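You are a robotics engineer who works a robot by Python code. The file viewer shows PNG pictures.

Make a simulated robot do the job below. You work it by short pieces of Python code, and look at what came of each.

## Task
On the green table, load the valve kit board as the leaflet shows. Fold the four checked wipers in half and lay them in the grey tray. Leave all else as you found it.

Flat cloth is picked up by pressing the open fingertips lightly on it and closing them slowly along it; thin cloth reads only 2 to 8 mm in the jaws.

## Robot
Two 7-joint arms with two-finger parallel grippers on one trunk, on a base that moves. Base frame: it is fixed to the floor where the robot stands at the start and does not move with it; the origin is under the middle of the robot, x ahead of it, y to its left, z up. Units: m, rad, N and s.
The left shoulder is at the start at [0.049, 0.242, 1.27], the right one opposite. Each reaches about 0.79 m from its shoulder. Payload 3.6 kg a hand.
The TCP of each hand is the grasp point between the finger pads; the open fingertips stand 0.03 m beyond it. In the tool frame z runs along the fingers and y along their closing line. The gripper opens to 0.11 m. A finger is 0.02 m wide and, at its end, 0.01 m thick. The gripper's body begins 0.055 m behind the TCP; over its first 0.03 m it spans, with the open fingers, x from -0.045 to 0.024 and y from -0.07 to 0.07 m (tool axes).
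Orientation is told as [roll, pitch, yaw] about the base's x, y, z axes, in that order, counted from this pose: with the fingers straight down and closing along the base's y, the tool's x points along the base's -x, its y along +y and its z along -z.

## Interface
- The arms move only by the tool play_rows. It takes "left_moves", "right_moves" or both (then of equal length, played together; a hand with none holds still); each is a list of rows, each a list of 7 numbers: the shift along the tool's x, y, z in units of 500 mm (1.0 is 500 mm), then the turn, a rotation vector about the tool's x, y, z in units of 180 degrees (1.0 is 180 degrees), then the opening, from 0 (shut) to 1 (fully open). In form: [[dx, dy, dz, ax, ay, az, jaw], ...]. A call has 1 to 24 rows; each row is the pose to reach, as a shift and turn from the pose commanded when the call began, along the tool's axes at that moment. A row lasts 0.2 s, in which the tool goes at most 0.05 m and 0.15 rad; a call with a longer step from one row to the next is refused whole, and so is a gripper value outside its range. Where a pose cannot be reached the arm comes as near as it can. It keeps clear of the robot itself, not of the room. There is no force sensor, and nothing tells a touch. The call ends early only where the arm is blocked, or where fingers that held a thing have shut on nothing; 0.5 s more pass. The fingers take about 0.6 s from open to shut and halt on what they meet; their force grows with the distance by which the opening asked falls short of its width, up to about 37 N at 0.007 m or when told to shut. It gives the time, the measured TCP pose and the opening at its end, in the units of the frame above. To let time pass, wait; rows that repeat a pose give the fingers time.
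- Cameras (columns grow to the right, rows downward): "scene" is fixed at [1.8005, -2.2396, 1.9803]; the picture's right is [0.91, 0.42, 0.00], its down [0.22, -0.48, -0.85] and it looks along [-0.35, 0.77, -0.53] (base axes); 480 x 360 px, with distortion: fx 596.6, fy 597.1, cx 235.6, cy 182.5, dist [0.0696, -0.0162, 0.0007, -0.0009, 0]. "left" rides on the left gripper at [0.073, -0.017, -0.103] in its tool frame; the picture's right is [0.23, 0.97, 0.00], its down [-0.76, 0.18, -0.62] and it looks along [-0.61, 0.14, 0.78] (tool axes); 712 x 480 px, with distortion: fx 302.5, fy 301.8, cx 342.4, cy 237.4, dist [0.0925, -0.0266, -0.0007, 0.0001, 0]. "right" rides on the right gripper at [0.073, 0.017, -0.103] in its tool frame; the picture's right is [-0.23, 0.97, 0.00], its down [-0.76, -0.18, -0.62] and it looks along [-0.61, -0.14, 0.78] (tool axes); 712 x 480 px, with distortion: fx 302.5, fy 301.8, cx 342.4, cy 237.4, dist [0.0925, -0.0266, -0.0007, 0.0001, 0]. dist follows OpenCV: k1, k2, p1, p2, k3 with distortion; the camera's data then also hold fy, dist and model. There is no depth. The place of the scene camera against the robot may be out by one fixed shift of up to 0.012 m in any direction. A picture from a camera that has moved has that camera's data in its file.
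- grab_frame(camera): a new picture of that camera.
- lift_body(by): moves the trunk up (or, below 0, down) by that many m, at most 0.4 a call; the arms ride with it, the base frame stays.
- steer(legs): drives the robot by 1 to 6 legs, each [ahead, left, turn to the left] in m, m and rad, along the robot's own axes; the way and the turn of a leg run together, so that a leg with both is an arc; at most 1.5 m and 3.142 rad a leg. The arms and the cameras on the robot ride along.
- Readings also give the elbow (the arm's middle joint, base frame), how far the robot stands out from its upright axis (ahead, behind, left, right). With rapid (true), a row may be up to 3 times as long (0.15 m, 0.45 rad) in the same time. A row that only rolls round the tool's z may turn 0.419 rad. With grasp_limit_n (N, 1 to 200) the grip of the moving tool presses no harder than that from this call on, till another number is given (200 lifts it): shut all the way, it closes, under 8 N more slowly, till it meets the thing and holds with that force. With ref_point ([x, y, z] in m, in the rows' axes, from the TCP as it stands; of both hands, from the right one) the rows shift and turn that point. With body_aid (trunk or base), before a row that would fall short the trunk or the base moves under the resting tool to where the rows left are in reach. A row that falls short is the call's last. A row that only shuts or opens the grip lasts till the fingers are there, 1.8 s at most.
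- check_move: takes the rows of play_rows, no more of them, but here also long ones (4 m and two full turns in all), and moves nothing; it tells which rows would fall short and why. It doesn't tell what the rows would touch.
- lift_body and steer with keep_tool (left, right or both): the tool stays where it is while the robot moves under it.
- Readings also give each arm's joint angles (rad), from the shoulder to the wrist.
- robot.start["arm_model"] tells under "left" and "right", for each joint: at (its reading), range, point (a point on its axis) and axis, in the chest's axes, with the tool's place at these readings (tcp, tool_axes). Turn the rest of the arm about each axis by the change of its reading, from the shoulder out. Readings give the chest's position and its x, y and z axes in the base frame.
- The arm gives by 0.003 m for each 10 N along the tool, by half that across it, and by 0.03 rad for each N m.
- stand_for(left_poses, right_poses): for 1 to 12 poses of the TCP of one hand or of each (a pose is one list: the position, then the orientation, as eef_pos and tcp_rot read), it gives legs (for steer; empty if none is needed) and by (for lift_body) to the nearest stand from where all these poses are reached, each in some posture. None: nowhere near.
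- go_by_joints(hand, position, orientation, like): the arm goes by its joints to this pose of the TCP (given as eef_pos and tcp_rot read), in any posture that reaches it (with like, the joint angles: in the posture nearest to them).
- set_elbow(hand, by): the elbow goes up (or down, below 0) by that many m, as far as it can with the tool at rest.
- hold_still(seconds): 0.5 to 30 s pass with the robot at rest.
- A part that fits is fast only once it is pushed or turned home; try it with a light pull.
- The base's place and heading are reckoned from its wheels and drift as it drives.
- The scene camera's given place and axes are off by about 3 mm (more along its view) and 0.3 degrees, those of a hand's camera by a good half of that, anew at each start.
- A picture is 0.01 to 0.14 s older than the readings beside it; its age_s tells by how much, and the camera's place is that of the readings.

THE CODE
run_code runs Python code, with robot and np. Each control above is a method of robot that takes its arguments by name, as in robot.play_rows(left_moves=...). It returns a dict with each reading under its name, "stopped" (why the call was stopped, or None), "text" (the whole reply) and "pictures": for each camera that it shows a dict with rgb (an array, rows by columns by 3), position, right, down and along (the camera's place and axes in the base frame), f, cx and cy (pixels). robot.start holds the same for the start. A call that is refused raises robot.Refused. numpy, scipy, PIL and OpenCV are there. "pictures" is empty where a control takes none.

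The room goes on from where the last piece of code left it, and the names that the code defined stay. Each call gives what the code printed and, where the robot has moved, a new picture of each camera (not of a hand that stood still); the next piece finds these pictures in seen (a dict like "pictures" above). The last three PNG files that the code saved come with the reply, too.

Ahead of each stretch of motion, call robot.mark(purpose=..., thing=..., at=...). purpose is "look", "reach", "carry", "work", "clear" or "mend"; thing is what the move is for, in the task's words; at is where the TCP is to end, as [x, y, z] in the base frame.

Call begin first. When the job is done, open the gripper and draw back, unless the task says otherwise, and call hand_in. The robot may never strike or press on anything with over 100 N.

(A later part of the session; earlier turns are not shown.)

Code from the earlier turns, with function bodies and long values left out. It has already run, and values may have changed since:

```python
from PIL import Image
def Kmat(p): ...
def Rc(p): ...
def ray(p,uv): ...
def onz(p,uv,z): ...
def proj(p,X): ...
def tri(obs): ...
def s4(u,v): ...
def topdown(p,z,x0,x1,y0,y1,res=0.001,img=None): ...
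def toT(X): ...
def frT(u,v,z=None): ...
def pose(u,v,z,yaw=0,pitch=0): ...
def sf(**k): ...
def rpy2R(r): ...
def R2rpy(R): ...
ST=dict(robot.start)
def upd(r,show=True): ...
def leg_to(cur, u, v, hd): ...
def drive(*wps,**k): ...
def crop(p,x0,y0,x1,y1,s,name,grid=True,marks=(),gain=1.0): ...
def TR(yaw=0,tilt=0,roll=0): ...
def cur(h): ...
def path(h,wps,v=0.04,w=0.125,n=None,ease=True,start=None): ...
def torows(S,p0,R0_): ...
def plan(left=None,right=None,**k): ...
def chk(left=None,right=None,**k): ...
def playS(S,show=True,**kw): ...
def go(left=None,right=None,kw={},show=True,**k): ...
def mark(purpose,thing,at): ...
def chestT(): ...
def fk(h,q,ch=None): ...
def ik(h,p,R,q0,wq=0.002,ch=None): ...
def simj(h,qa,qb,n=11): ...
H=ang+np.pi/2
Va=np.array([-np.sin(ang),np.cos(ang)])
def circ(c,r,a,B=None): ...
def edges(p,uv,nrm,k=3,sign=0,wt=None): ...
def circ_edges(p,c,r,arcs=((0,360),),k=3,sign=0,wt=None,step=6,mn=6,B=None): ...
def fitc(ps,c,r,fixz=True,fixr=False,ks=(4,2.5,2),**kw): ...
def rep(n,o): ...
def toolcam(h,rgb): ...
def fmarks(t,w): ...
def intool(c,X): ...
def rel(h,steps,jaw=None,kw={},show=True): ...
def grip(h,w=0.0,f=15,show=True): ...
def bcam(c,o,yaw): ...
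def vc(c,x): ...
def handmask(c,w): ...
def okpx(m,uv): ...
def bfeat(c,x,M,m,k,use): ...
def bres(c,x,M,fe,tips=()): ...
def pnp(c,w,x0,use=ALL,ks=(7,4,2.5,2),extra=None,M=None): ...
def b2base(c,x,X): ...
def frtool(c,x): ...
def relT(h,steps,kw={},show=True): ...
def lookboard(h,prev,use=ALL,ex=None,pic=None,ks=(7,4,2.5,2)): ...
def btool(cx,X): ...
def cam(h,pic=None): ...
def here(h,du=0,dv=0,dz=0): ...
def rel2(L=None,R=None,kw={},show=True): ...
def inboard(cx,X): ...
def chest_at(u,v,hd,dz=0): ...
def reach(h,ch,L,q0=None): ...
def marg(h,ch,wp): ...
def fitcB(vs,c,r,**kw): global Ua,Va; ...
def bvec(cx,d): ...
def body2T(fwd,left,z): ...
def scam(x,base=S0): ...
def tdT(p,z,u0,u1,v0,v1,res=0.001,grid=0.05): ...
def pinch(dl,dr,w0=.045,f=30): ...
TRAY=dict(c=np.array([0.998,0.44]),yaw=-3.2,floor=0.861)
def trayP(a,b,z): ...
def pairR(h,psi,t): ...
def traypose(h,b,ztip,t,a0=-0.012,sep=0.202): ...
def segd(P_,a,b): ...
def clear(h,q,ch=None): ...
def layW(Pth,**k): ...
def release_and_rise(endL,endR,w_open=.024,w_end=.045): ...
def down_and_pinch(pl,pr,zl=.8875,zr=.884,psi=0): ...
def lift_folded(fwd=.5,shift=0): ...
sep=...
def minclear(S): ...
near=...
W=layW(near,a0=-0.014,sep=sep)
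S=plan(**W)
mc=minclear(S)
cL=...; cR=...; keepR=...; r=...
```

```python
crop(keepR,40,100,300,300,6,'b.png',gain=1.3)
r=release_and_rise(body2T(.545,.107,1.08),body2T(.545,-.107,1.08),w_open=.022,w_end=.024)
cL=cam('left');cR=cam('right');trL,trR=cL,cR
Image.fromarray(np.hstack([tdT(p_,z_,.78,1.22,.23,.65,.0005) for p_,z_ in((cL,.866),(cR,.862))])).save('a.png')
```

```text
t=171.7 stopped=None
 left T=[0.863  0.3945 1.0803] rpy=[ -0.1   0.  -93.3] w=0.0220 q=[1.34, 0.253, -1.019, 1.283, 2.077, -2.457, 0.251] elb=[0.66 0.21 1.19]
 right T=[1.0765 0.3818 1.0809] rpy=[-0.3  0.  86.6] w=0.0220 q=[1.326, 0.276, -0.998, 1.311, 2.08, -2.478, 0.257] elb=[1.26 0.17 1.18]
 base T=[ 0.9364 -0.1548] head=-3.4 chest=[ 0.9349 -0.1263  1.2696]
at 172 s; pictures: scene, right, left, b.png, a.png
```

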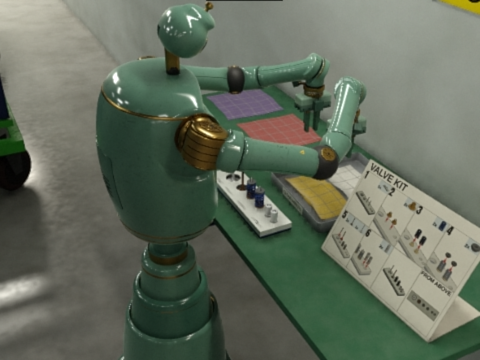

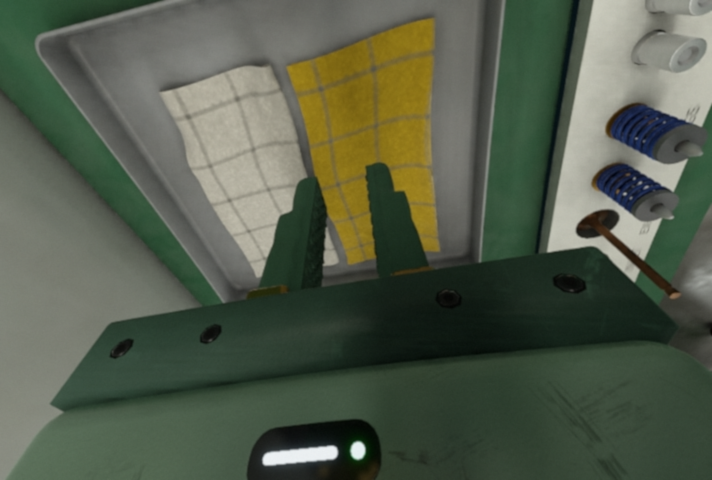

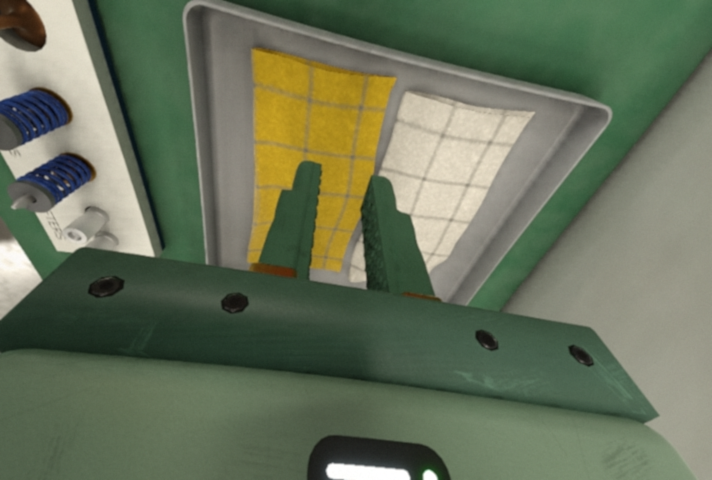

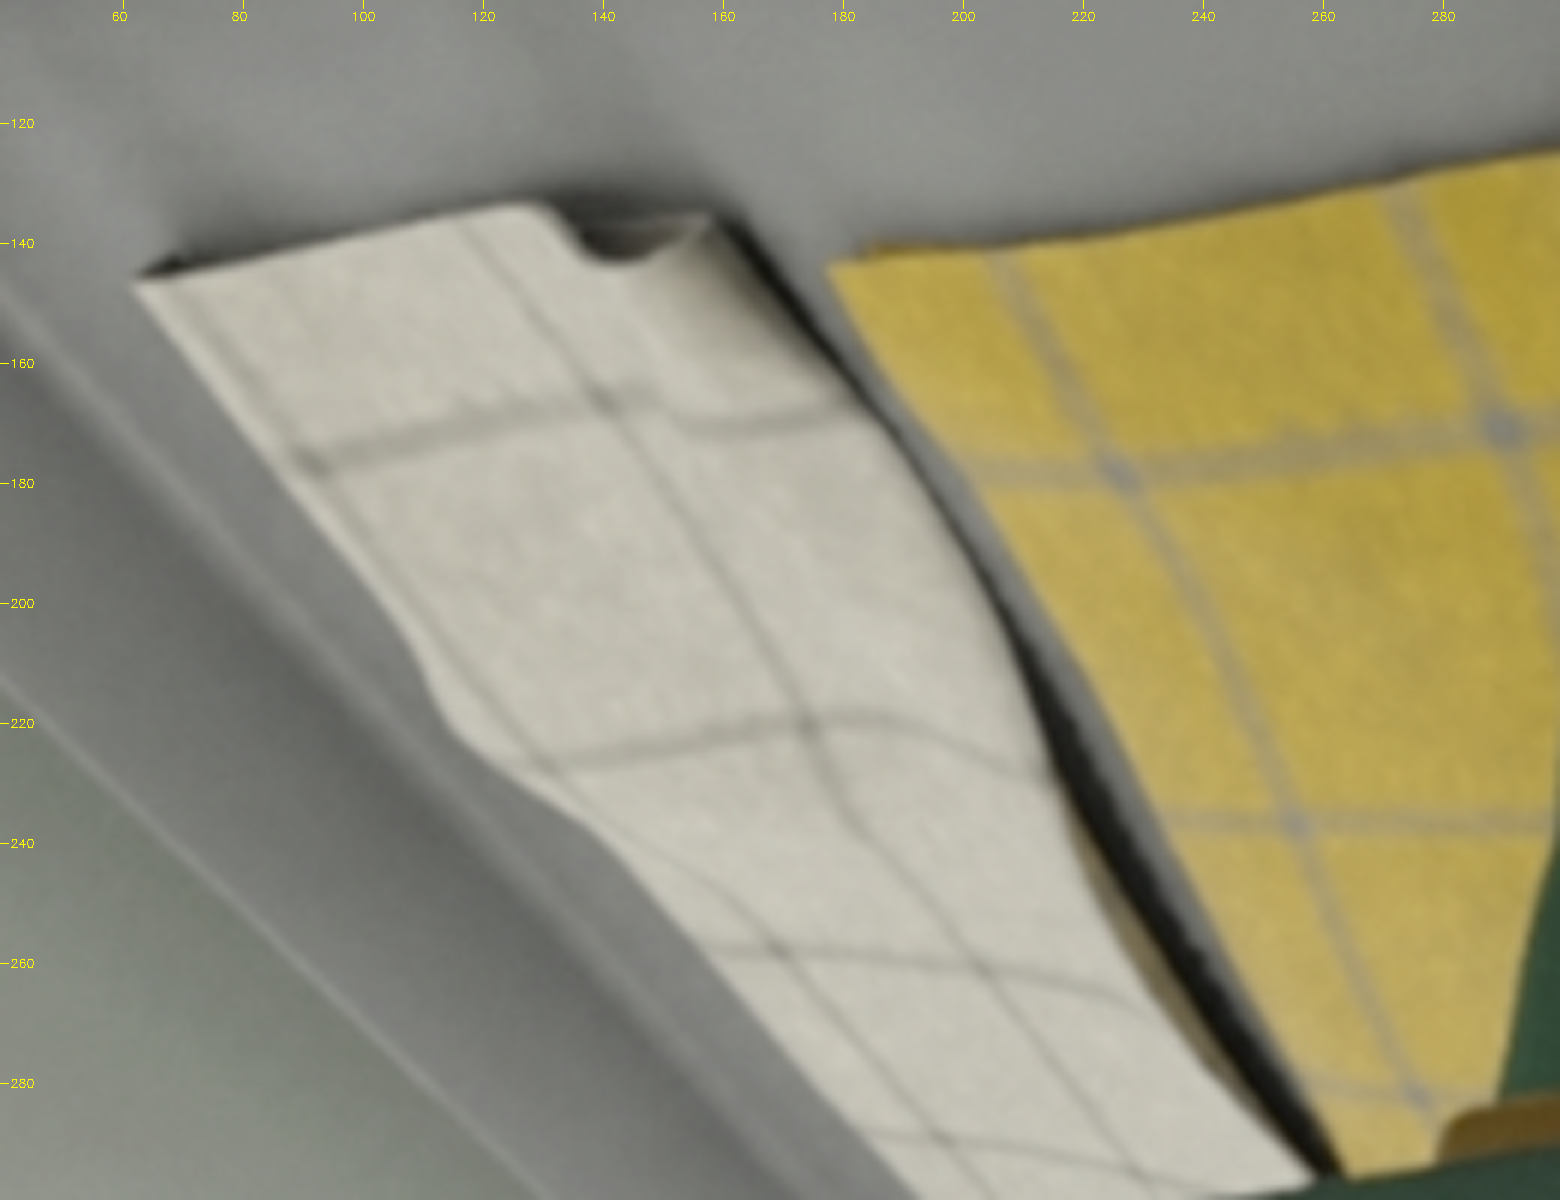

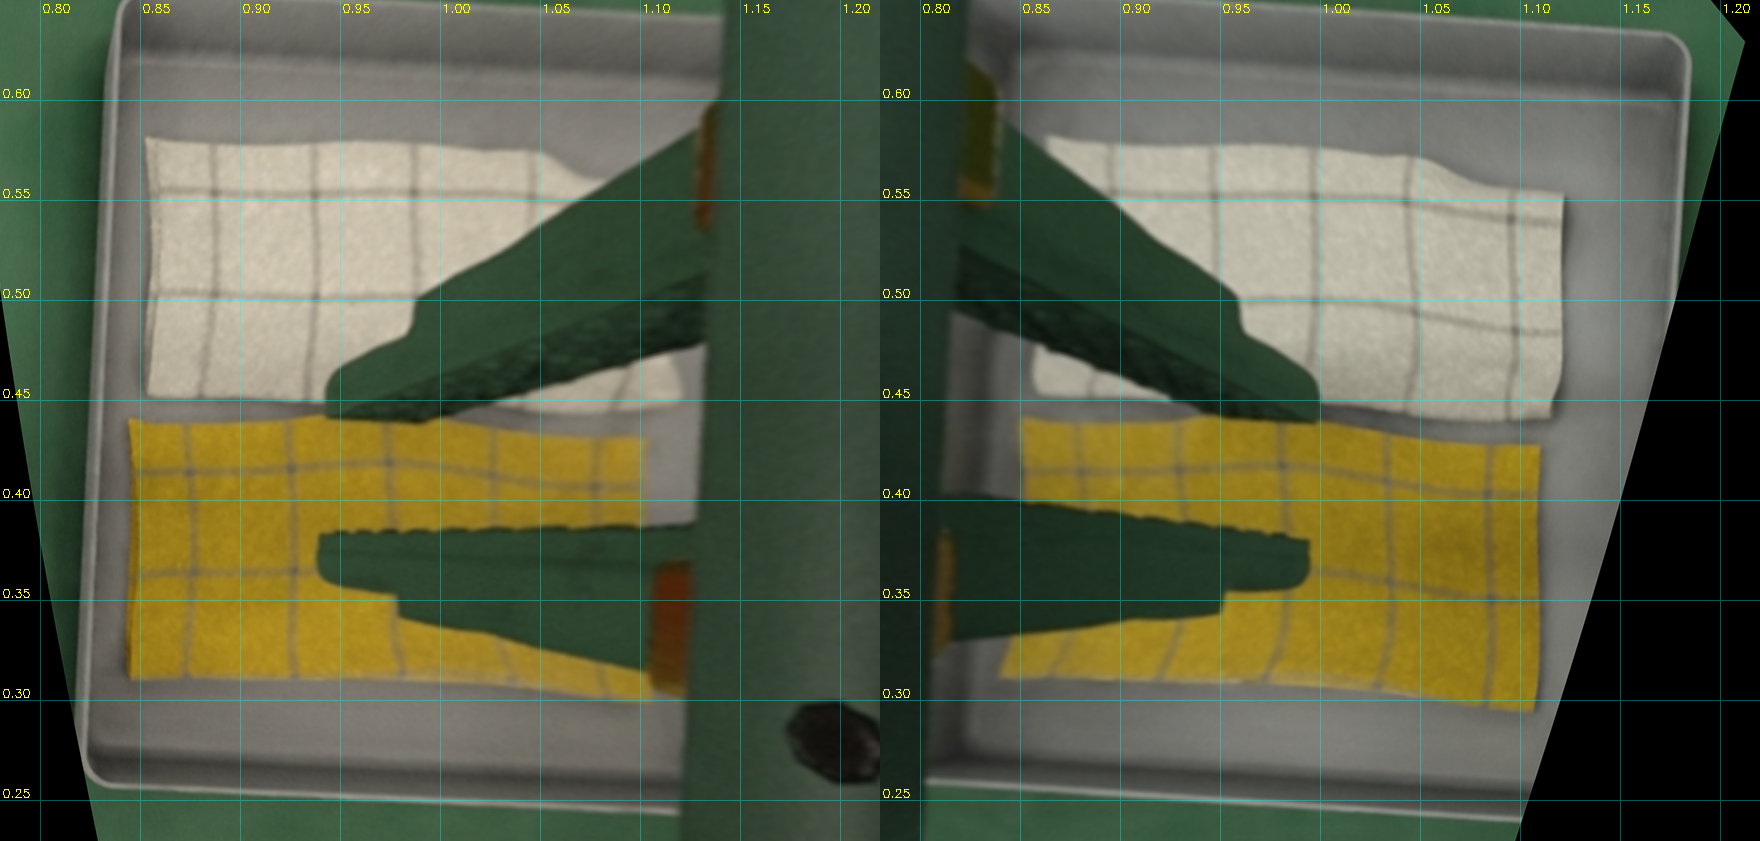

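```python
mark('reach','checked wiper',frT(0.395,0.378,1.08))
r=drive((0.502,-0.168,0))
hiL=cam('left');hiR=cam('right')
Image.fromarray(np.hstack([tdT(p_,z_,.30,.72,.28,.68,.0005) for p_,z_ in((hiL,.861),(hiR,.857))])).save('a.png')
```

```text
legs [[-0.026, 0.434, 0.06]]
t=175.0 stopped=None
 left T=[0.3846 0.3745 1.0803] rpy=[  0.   -0.1 -89.5] w=0.0220 q=[1.34, 0.255, -1.018, 1.286, 2.073, -2.457, 0.251] elb=[0.19 0.17 1.19]
 right T=[0.5984 0.3752 1.0808] rpy=[-0.5  0.  90.2] w=0.0220 q=[1.325, 0.276, -0.998, 1.314, 2.075, -2.477, 0.257] elb=[0.79 0.18 1.18]
 base T=[ 0.4927 -0.1692] head=0.4 chest=[ 0.4898 -0.141   1.2695]
at 175 s; pictures: scene, right, left, a.png
```

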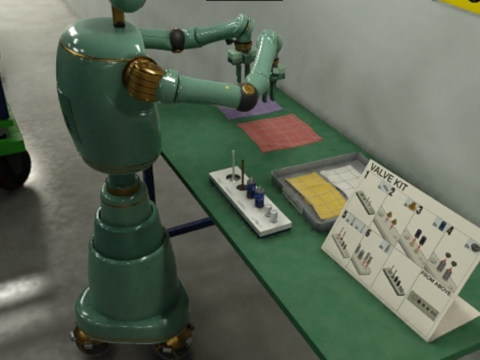

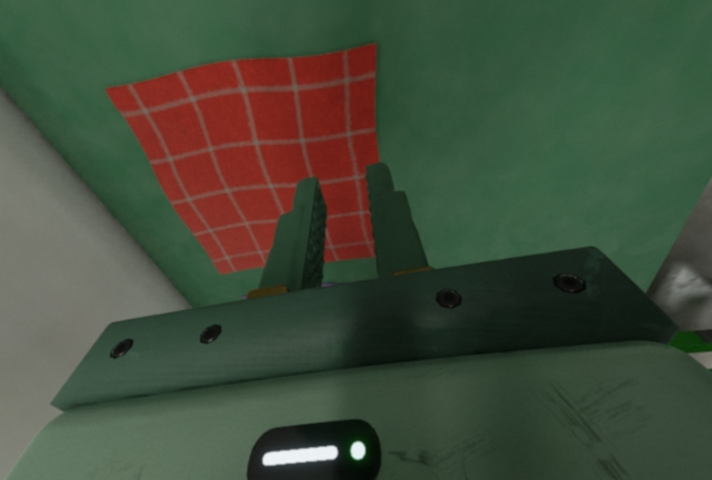

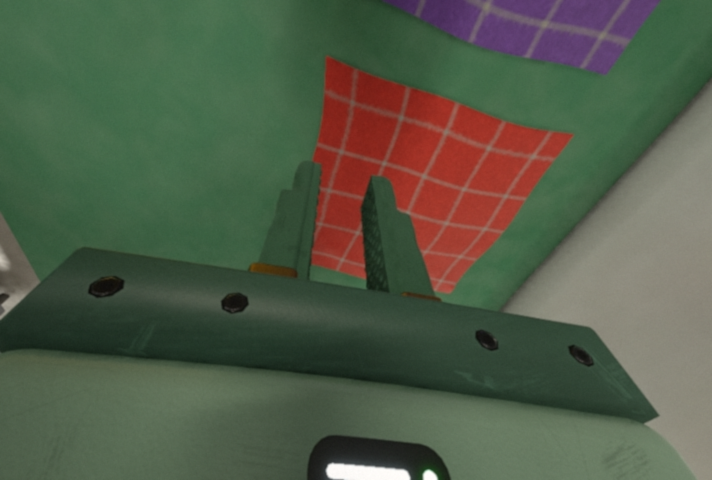

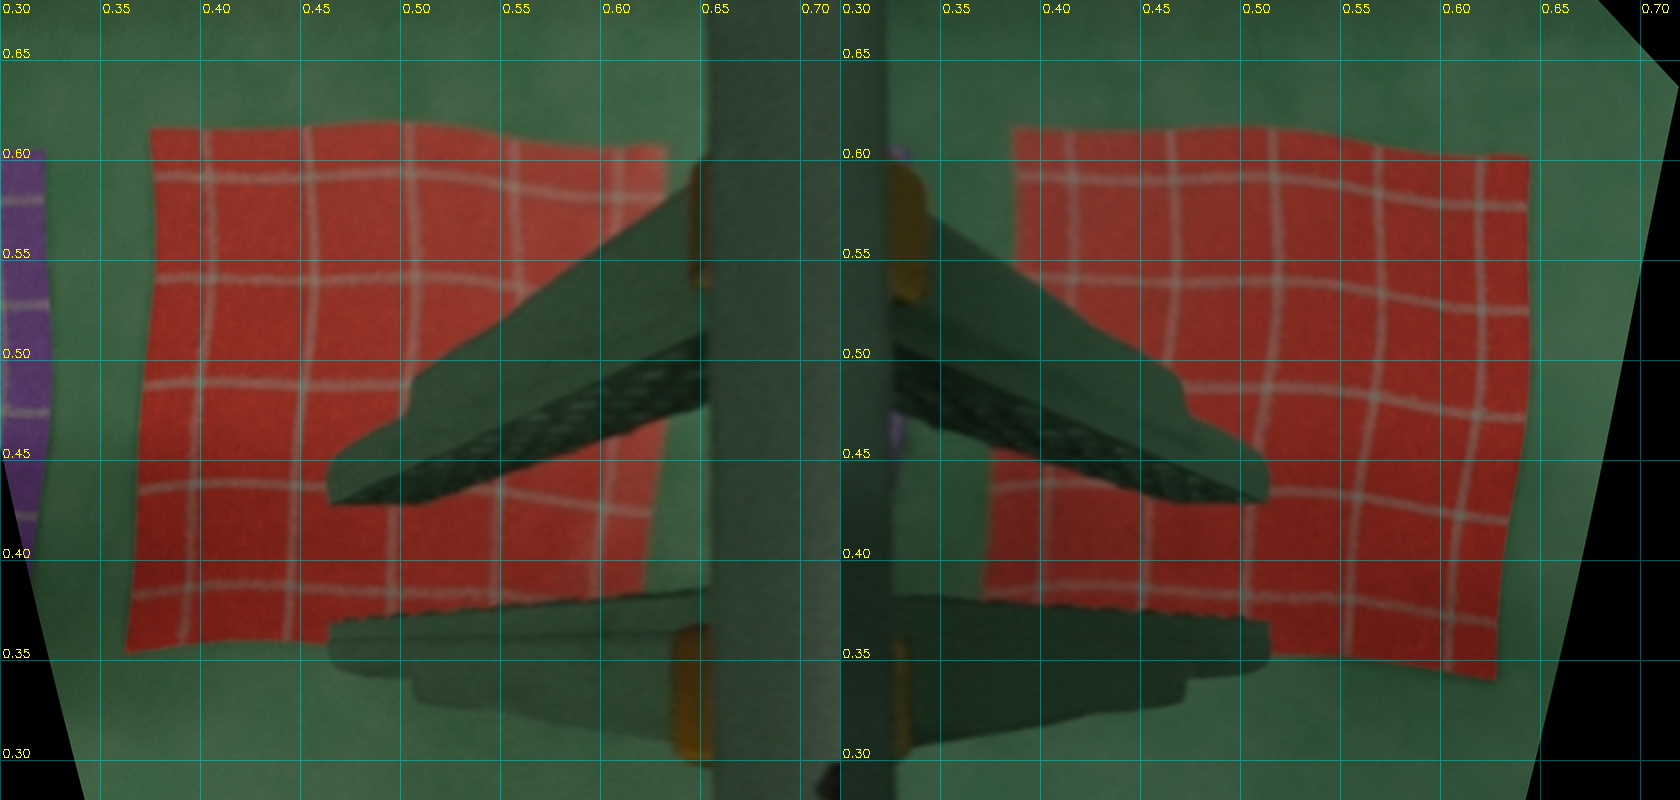

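```python
def dragW(pl,pr,d,zl=.8885,zr=.885,t=0,psi=0,hover=(0,0)):
    W={}
    for h,p,z in(('left',pl,zl),('right',pr,zr)):
        R=pairR(h,psi,t);tip=frT(*p,z-.03);a=tip-R@[0,0,.03];dv=np.r_[-Va*d,0]
        W[h]=[(a+[0,0,.06],R,None,.04),(a+[0,0,.012],None,None,.025),(a,None,None,.006),(a+dv*.08,None,None,.008),(a+dv*.92,None,None,.018),(a+dv,None,None,.01)]
    return W
W=dragW((0.394,0.386),(0.606,0.371),.125)
r=chk(**W)
S=plan(**W)
def elbows(S,h,q=None,ik_w=0.002):
    q=np.array(ST[h+'_joint angles']) if q is None else q
    for i,(p,R,_) in enumerate(S[h]):
        for a in(.25,.5,.75,1):
            p0=fk(h,q)[0];q,e=ik(h,p0+(p-p0)*a,R,q)
        if i%3==0 or i==len(S[h])-1: print(toT(p).round(3),q.round(2),*clear(h,q))
elbows(S,'right')
q=np.array(ST['right_joint angles']);q2=q.copy();q2[2]-=.45;q2[0]+=.2;q2,e=ik('right',*cur('right'),q2);print('raised',toT(fk('right',q2)[2][3]),toT(fk('right',q)[2][3]));elbows(S,'right',q2)
```

```text
17 rows: every row is in reach
[0.6   0.374 1.055] [ 1.26  0.27 -0.97  1.32  1.98 -2.44  0.21] {'leaf': np.float64(0.408), 'valves': np.float64(0.12)} [0.79 0.17 1.16]
[0.606 0.371 0.945] [ 1.04  0.24 -0.92  1.23  1.59 -2.17 -0.09] {'leaf': np.float64(0.417), 'valves': np.float64(0.057)} [0.78 0.14 1.1 ]
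[0.606 0.371 0.889] [ 0.97  0.2  -0.93  1.11  1.43 -1.98 -0.25] {'leaf': np.float64(0.428), 'valves': np.float64(0.041)} [0.77 0.13 1.09]
[0.606 0.353 0.885] [ 0.93  0.24 -0.94  1.21  1.44 -2.01 -0.19] {'leaf': np.float64(0.419), 'valves': np.float64(0.032)} [0.78 0.12 1.08]
[0.606 0.297 0.885] [ 0.83  0.35 -0.98  1.51  1.51 -2.1   0.02] {'leaf': np.float64(0.396), 'valves': np.float64(0.022)} [0.81 0.1  1.06]
[0.606 0.25  0.885] [ 0.76  0.43 -1.02  1.72  1.54 -2.15  0.18] {'leaf': np.float64(0.382), 'valves': np.float64(0.02)} [0.84 0.08 1.05]
[0.606 0.246 0.885] [ 0.76  0.43 -1.02  1.74  1.54 -2.15  0.19] {'leaf': np.float64(0.381), 'valves': np.float64(0.02)} [0.84 0.08 1.05]
raised [0.8052 0.1793 1.2136] [0.791  0.1756 1.184 ]
[0.6   0.374 1.055] [ 1.38  0.33 -1.19  1.32  2.02 -2.21  0.11] {'leaf': np.float64(0.396), 'valves': np.float64(0.154)} [0.81 0.18 1.2 ]
[0.606 0.371 0.945] [ 1.17  0.31 -1.17  1.23  1.71 -1.98 -0.1 ] {'leaf': np.float64(0.4), 'valves': np.float64(0.09)} [0.8  0.16 1.14]
[0.606 0.371 0.889] [ 1.09  0.26 -1.18  1.11  1.56 -1.82 -0.24] {'leaf': np.float64(0.412), 'valves': np.float64(0.066)} [0.79 0.15 1.11]
[0.606 0.353 0.885] [ 1.06  0.31 -1.2   1.21  1.57 -1.84 -0.17] {'leaf': np.float64(0.402), 'valves': np.float64(0.06)} [0.8  0.14 1.11]
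[0.606 0.297 0.885] [ 1.    0.43 -1.24  1.51  1.59 -1.89  0.03] {'leaf': np.float64(0.376), 'valves': np.float64(0.052)} [0.83 0.12 1.1 ]
[0.606 0.25  0.885] [ 0.96  0.5  -1.28  1.72  1.59 -1.92  0.18] {'leaf': np.float64(0.362), 'valves': np.float64(0.046)} [0.86 0.11 1.09]
[0.606 0.246 0.885] [ 0.95  0.51 -1.29  1.74  1.58 -1.92  0.19] {'leaf': np.float64(0.361), 'valves': np.float64(0.045)} [0.86 0.1  1.09]
at 175 s; pictures: scene
```

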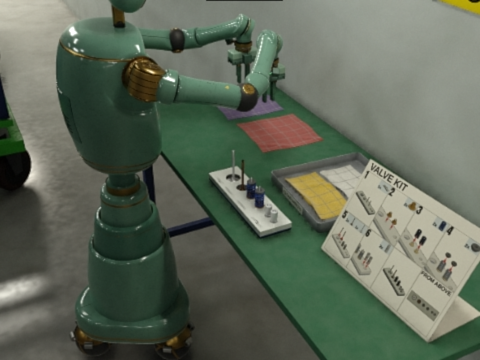

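```python
mark('reach','checked wiper',frT(0.606,0.371,0.885))
r=upd(robot.set_elbow(hand='right',by=0.05))
W=dragW((0.394,0.386),(0.606,0.371),.125)
for h,pm in(('left',(0.399,0.488-.125)),('right',(0.615,0.472-.125))):
    e=W[h][-1][0];W[h]+=[(e+[0,0,.022],None,None,.012),(frT(*pm,e[2]+.034),pairR(h,-3,0),.045,.035)]
r=chk(**W);S=plan(**W);elbows(S,'right')
mc=minclear(S);print(mc)
if 'every row is in reach' in r['text'] and mc['right']['valves']>.04:
    mark('work','checked wiper',W['right'][5][0])
    r=playS(S)
    loL=cam('left');loR=cam('right')
    Image.fromarray(np.hstack([tdT(p_,z_,.30,.72,.16,.56,.0005) for p_,z_ in((loL,.861),(loR,.857))])).save('a.png')
```

```text
t=175.9 stopped=None
 left T=[0.3856 0.3749 1.0806] rpy=[  0.   -0.1 -89.5] w=0.0220 q=[1.34, 0.255, -1.018, 1.286, 2.073, -2.457, 0.251] elb=[0.19 0.17 1.19]
 right T=[0.5996 0.3754 1.0814] rpy=[-0.6  0.  90.2] w=0.0220 q=[1.508, 0.354, -1.316, 1.318, 2.114, -2.138, 0.099] elb=[0.81 0.18 1.23]
 base T=[ 0.4931 -0.1692] head=0.4 chest=[ 0.4911 -0.1407  1.2697]
22 rows: every row is in reach
[0.601 0.374 1.056] [ 1.45  0.36 -1.31  1.32  2.05 -2.09  0.07] {'leaf': np.float64(0.393), 'valves': np.float64(0.173)} [0.81 0.18 1.21]
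[0.606 0.371 0.945] [ 1.24  0.33 -1.31  1.23  1.77 -1.88 -0.12] {'leaf': np.float64(0.395), 'valves': np.float64(0.109)} [0.81 0.16 1.15]
[0.606 0.371 0.889] [ 1.16  0.28 -1.32  1.11  1.63 -1.74 -0.24] {'leaf': np.float64(0.407), 'valves': np.float64(0.081)} [0.79 0.15 1.13]
[0.606 0.354 0.885] [ 1.13  0.33 -1.33  1.21  1.63 -1.75 -0.18] {'leaf': np.float64(0.396), 'valves': np.float64(0.078)} [0.8  0.15 1.12]
[0.606 0.298 0.885] [ 1.09  0.44 -1.38  1.51  1.62 -1.78  0.03] {'leaf': np.float64(0.37), 'valves': np.float64(0.07)} [0.84 0.13 1.12]
[0.606 0.249 0.885] [ 1.06  0.52 -1.42  1.72  1.6  -1.8   0.18] {'leaf': np.float64(0.355), 'valves': np.float64(0.062)} [0.86 0.12 1.11]
[0.606 0.251 0.911] [ 1.11  0.54 -1.42  1.77  1.68 -1.85  0.24] {'leaf': np.float64(0.352), 'valves': np.float64(0.08)} [0.87 0.13 1.13]
[0.615 0.347 0.919] [ 1.18  0.39 -1.33  1.34  1.71 -1.83 -0.03] {'leaf': np.float64(0.38), 'valves': np.float64(0.094)} [0.82 0.15 1.14]
{'left': {'leaf': 0.763, 'valves': 0.355}, 'right': {'leaf': 0.352, 'valves': 0.063}}
t=180.8 stopped=None
 left T=[0.3988 0.3623 0.9228] rpy=[ -0.2   0.  -92.9] w=0.0454 q=[1.028, 0.178, -0.977, 1.182, 1.539, -2.091, -0.152] elb=[0.22 0.14 1.1 ]
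 right T=[0.6146 0.3463 0.9188] rpy=[ 0.6  0.  87.3] w=0.0454 q=[1.18, 0.391, -1.326, 1.333, 1.726, -1.843, -0.035] elb=[0.82 0.15 1.14]
 base T=[ 0.493  -0.1693] head=0.4 chest=[ 0.4912 -0.141   1.2692]
at 181 s; pictures: scene, right, left, a.png
```

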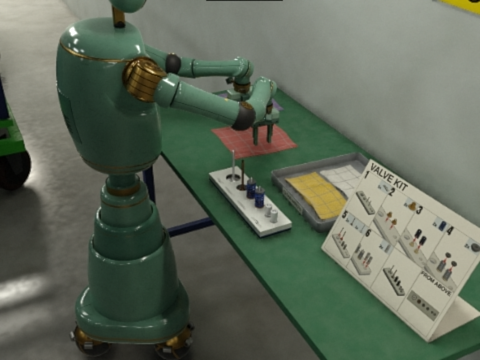

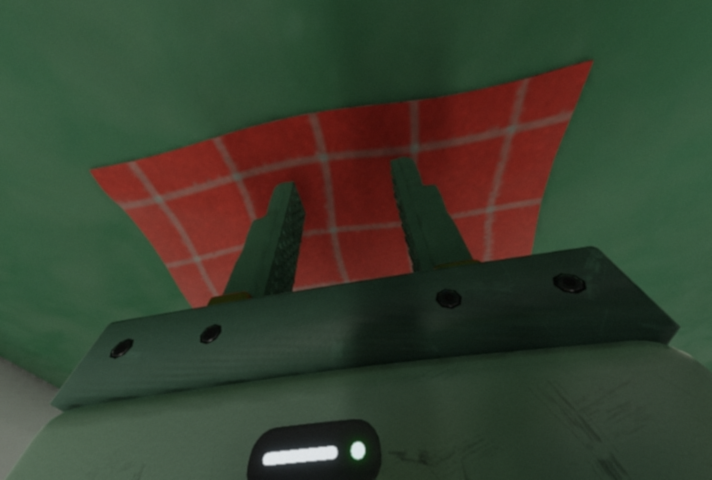

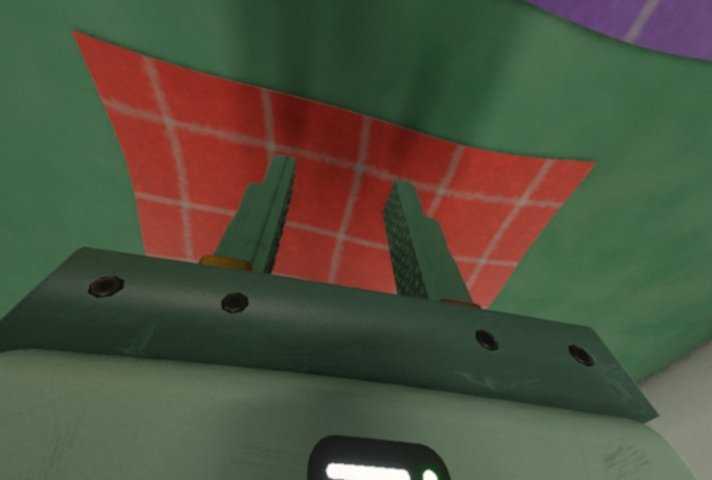

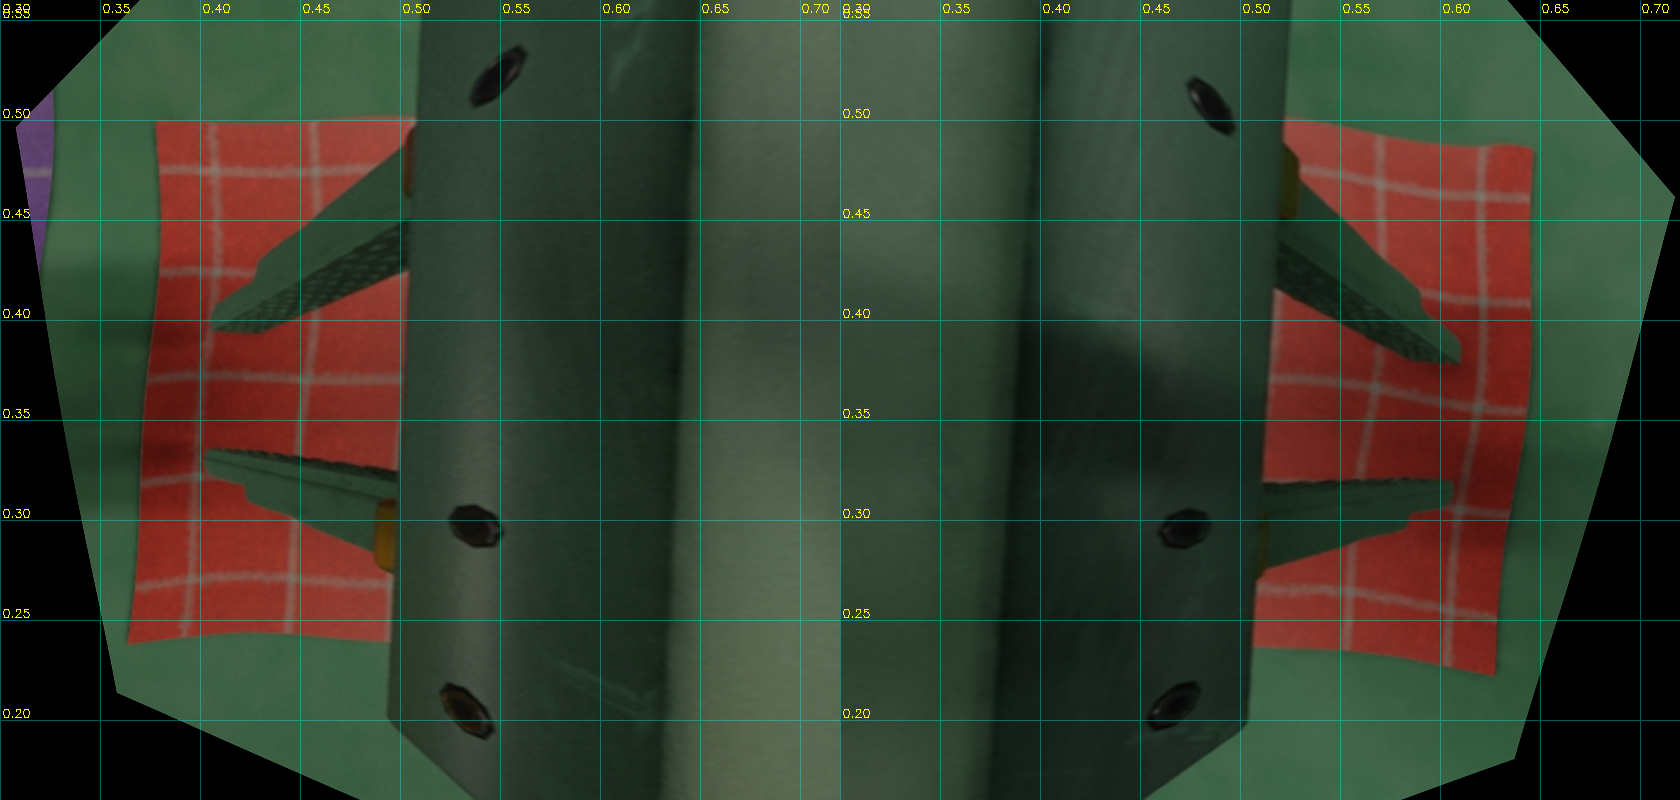

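```python
def pinch_here(pl,pr,psi,zl=.8875,zr=.884):
    tl=frT(*pl,zl);tr=frT(*pr,zr)
    mark('reach','checked wiper',tl)
    S=plan(left=[(tl+[0,0,.012],TR(-90+psi,0),.045,.014),(tl,None,None,.006)],right=[(tr+[0,0,.012],TR(90+psi,0),.045,.014),(tr,None,None,.006)])
    for h in S:
        p,R,_=S[h][-1];S[h]+=[(p,R,float(w)/.11) for w in (.039,.033,.027,.021,.015,.009,0)]
    r=playS(S,grasp_limit_n=30)
    if r['stopped'] and max(ST['left_gripper_width'],ST['right_gripper_width'])>.0026: r=rel2(L=[(0,0,0,0)],R=[(0,0,0,0)])
    return r
r=pinch_here((0.401,0.371),(0.616,0.357),-4)
```

```text
t=189.5 stopped=None
 left T=[0.4018 0.3711 0.8903] rpy=[  0.3   0.3 -94.2] w=0.0007 q=[1.012, 0.127, -0.988, 1.04, 1.415, -1.944, -0.311] elb=[0.23 0.14 1.09]
 right T=[0.6154 0.3562 0.8874] rpy=[-0.2 -0.2 85.9] w=0.0022 q=[1.133, 0.346, -1.318, 1.215, 1.63, -1.751, -0.122] elb=[0.81 0.15 1.12]
 base T=[ 0.493  -0.1693] head=0.4 chest=[ 0.4911 -0.1424  1.2692]
at 190 s; pictures: scene, right, left
```

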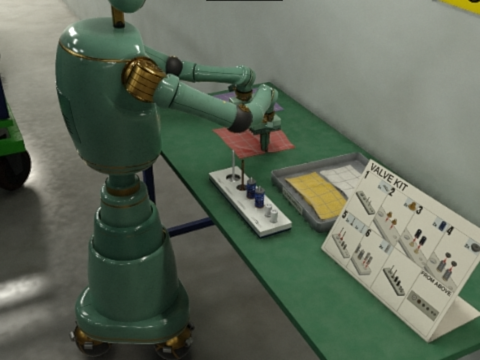

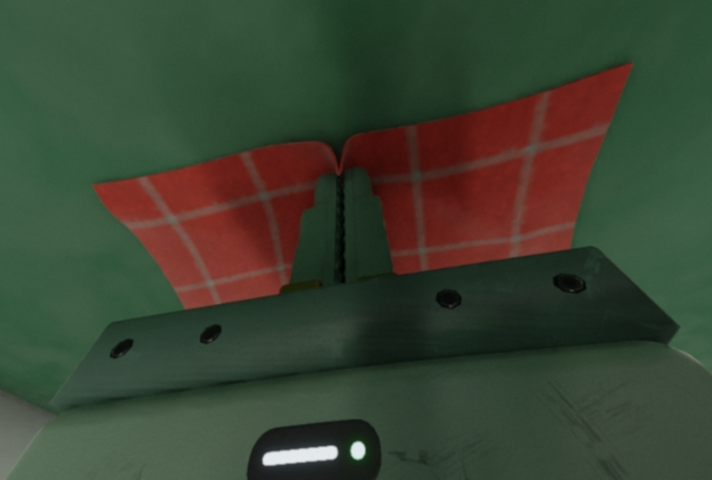

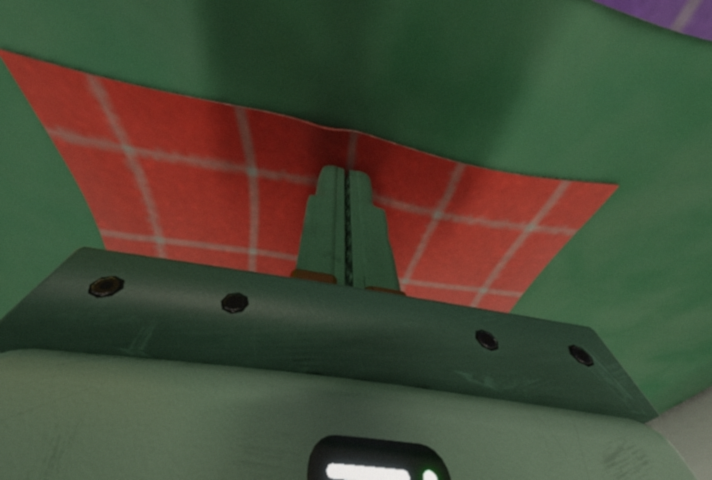

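```python
cL=cam('left');print(toT(onz(cL,(353,135),.861)),toT(onz(cL,(618,185),.861)),toT(onz(cL,(343,260),.861)))
mark('mend','checked wiper',cur('left')[0]-[0,0,.004])
dy=0.0
L_=[(0,dy,-.010,0),(0,dy,-.012,.024),(0,dy,-.012,.045),(0,dy,-.005,.045),(0,dy,0,.045),(0,dy,.002,.045),(0,dy,.002,.045)]+[(0,dy,.002,w) for w in(.039,.033,.027,.021,.015,.009,0)]
r=rel2(L=L_,kw=dict(grasp_limit_n=30))
```

```text
[0.3754 0.3715 0.861 ] [0.3821 0.4977 0.861 ] [0.4485 0.3786 0.861 ]
t=192.8 stopped=None
 left T=[0.4023 0.3715 0.8903] rpy=[  0.7   0.2 -93.8] w=0.0022 q=[1.011, 0.127, -0.986, 1.044, 1.408, -1.939, -0.305] elb=[0.23 0.14 1.09]
 right T=[0.6154 0.3562 0.8874] rpy=[-0.2 -0.2 85.9] w=0.0022 q=[1.133, 0.346, -1.318, 1.215, 1.63, -1.751, -0.12] elb=[0.81 0.15 1.12]
 base T=[ 0.4931 -0.1692] head=0.4 chest=[ 0.4911 -0.1424  1.2692]
at 193 s; pictures: scene
```

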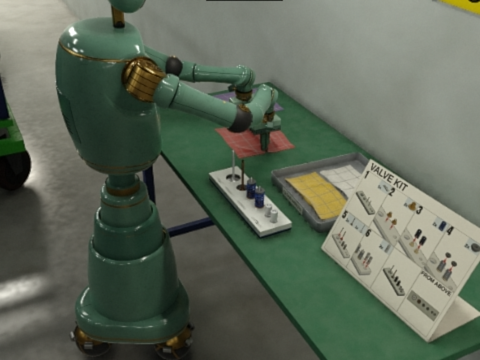

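```python
cL=cam('left');Image.fromarray(cL['rgb']).save('a.png')
sep=lift_folded(.5,0.02);print(sep)
```

```text
t=195.0 stopped=None
 left T=[0.3807 0.3319 1.0755] rpy=[ -0.7  -0.1 -90.1] w=0.0022 q=[1.318, 0.363, -1.08, 1.524, 2.182, -2.454, 0.398] elb=[0.16 0.16 1.18]
 right T=[0.5954 0.3318 1.0767] rpy=[-0.3  0.3 90.4] w=0.0022 q=[1.504, 0.431, -1.358, 1.545, 2.154, -2.128, 0.25] elb=[0.84 0.17 1.23]
 base T=[ 0.493  -0.1693] head=0.4 chest=[ 0.4911 -0.1408  1.2694]
0.21366068894394216
at 195 s; pictures: scene, right, left, a.png
```

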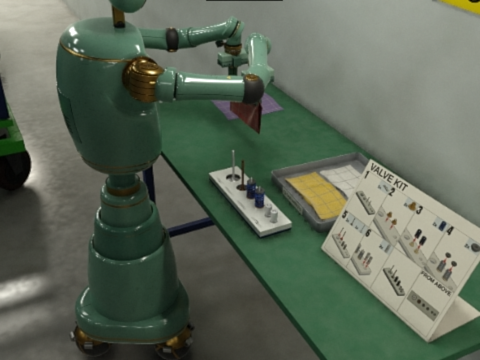

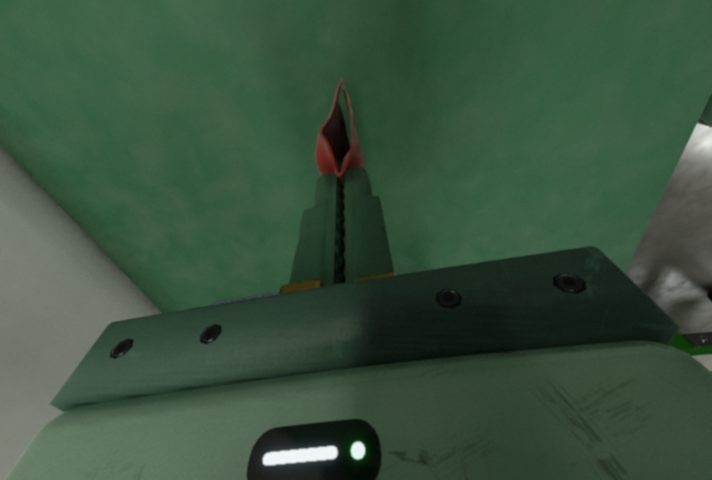

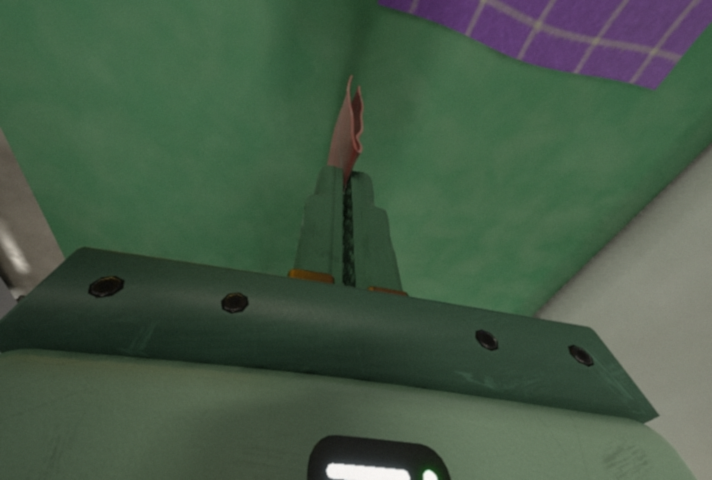

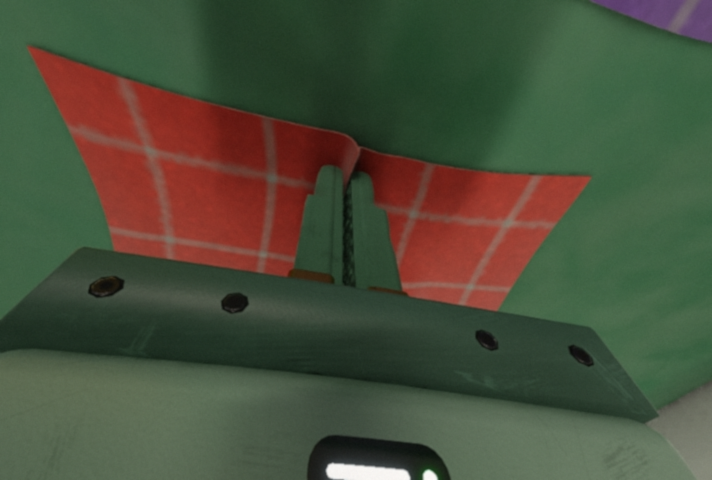

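```python
mark('carry','checked wiper',frT(0.86,0.355,1.076))
r=drive((0.937,-0.152,-4))
cL=cam('left');cR=cam('right')
Image.fromarray(np.hstack([tdT(p_,z_,.75,1.25,.15,.7,.0006) for p_,z_ in((cL,.866),(cR,.862))])).save('a.png')
far2=[(0.08,1.04,28,.04),(0.157,1.003,44,.022),(0.14,0.978,44,.014),(0.095,0.954,42,.024),(0.055,0.912,38,.024),(0.029,0.888,35,.02),(0.017,0.882,35,.012)]
W=layW(far2,a0=-0.012,sep=sep)
r=chk(**W);S=plan(**W);print(minclear(S))
```

```text
legs [[0.031, -0.443, -0.077]]
t=199.3 stopped=None
 left T=[0.8629 0.3592 1.0748] rpy=[ -0.7  -0.1 -93.6] w=0.0022 q=[1.318, 0.365, -1.082, 1.524, 2.18, -2.452, 0.398] elb=[0.63 0.21 1.18]
 right T=[1.0774 0.3461 1.0763] rpy=[-0.3  0.2 86.7] w=0.0022 q=[1.503, 0.431, -1.358, 1.545, 2.152, -2.126, 0.248] elb=[1.31 0.17 1.23]
 base T=[ 0.9443 -0.1474] head=-3.0 chest=[ 0.9435 -0.1193  1.2695]
19 rows: every row is in reach
{'left': {'leaf': 0.287, 'valves': 0.083}, 'right': {'leaf': 0.026, 'valves': 0.188}}
at 200 s; pictures: scene, right, left, a.png
```

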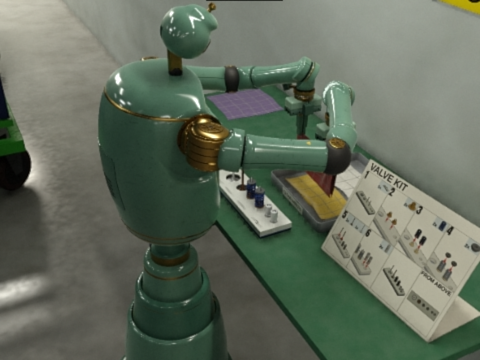

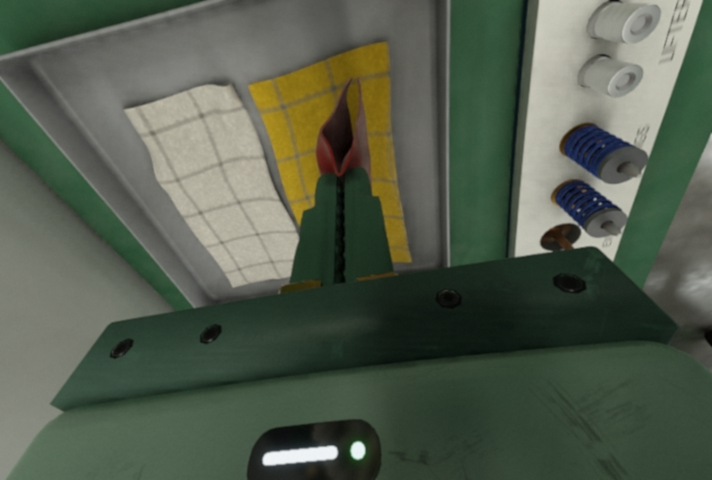

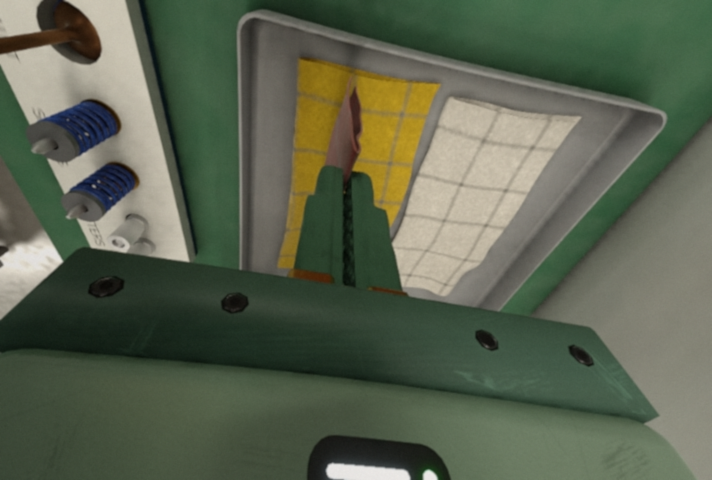

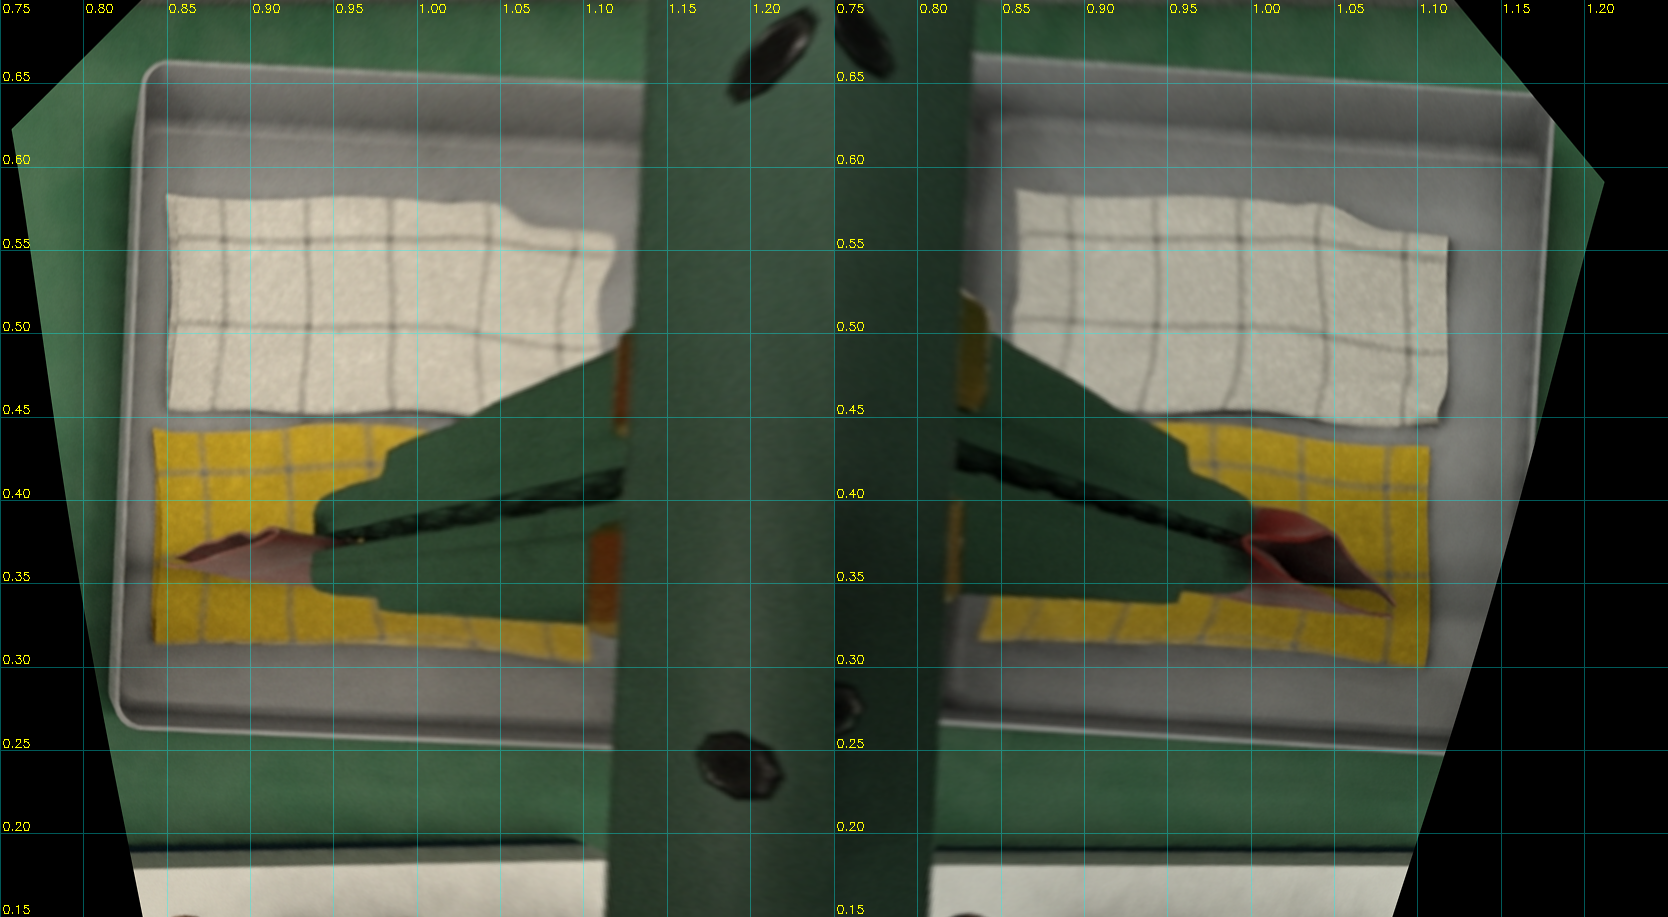

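```python
TRAY['c']=np.array([0.994,0.445]);TRAY['yaw']=-2.8
W=layW(far2,a0=-0.011,sep=sep)
r=chk(**W)
if 'every row is in reach' in r['text']:
    mark('carry','checked wiper',W['left'][-1][0])
    r=go(**W)
    cL=cam('left');cR=cam('right');keepR=cR;keepL=cL
    Image.fromarray(np.hstack([tdT(p_,z_,.78,1.22,.3,.7,.0005) for p_,z_ in((cL,.871),(cR,.867))])).save('a.png')
```

```text
19 rows: every row is in reach
t=204.5 stopped=None
 left T=[0.8753 0.4509 0.909 ] rpy=[ 34.8   0.  -92.6] w=0.0022 q=[0.895, 0.278, -1.04, 1.365, 0.759, -1.484, -0.208] elb=[0.65 0.15 1.07]
 right T=[1.089  0.441  0.9055] rpy=[-35.2  -0.1  87.1] w=0.0022 q=[1.075, 0.391, -1.351, 1.379, 0.88, -1.332, -0.086] elb=[1.29 0.13 1.11]
 base T=[ 0.944  -0.1475] head=-3.0 chest=[ 0.9426 -0.119   1.2692]
at 205 s; pictures: scene, right, left, a.png
```

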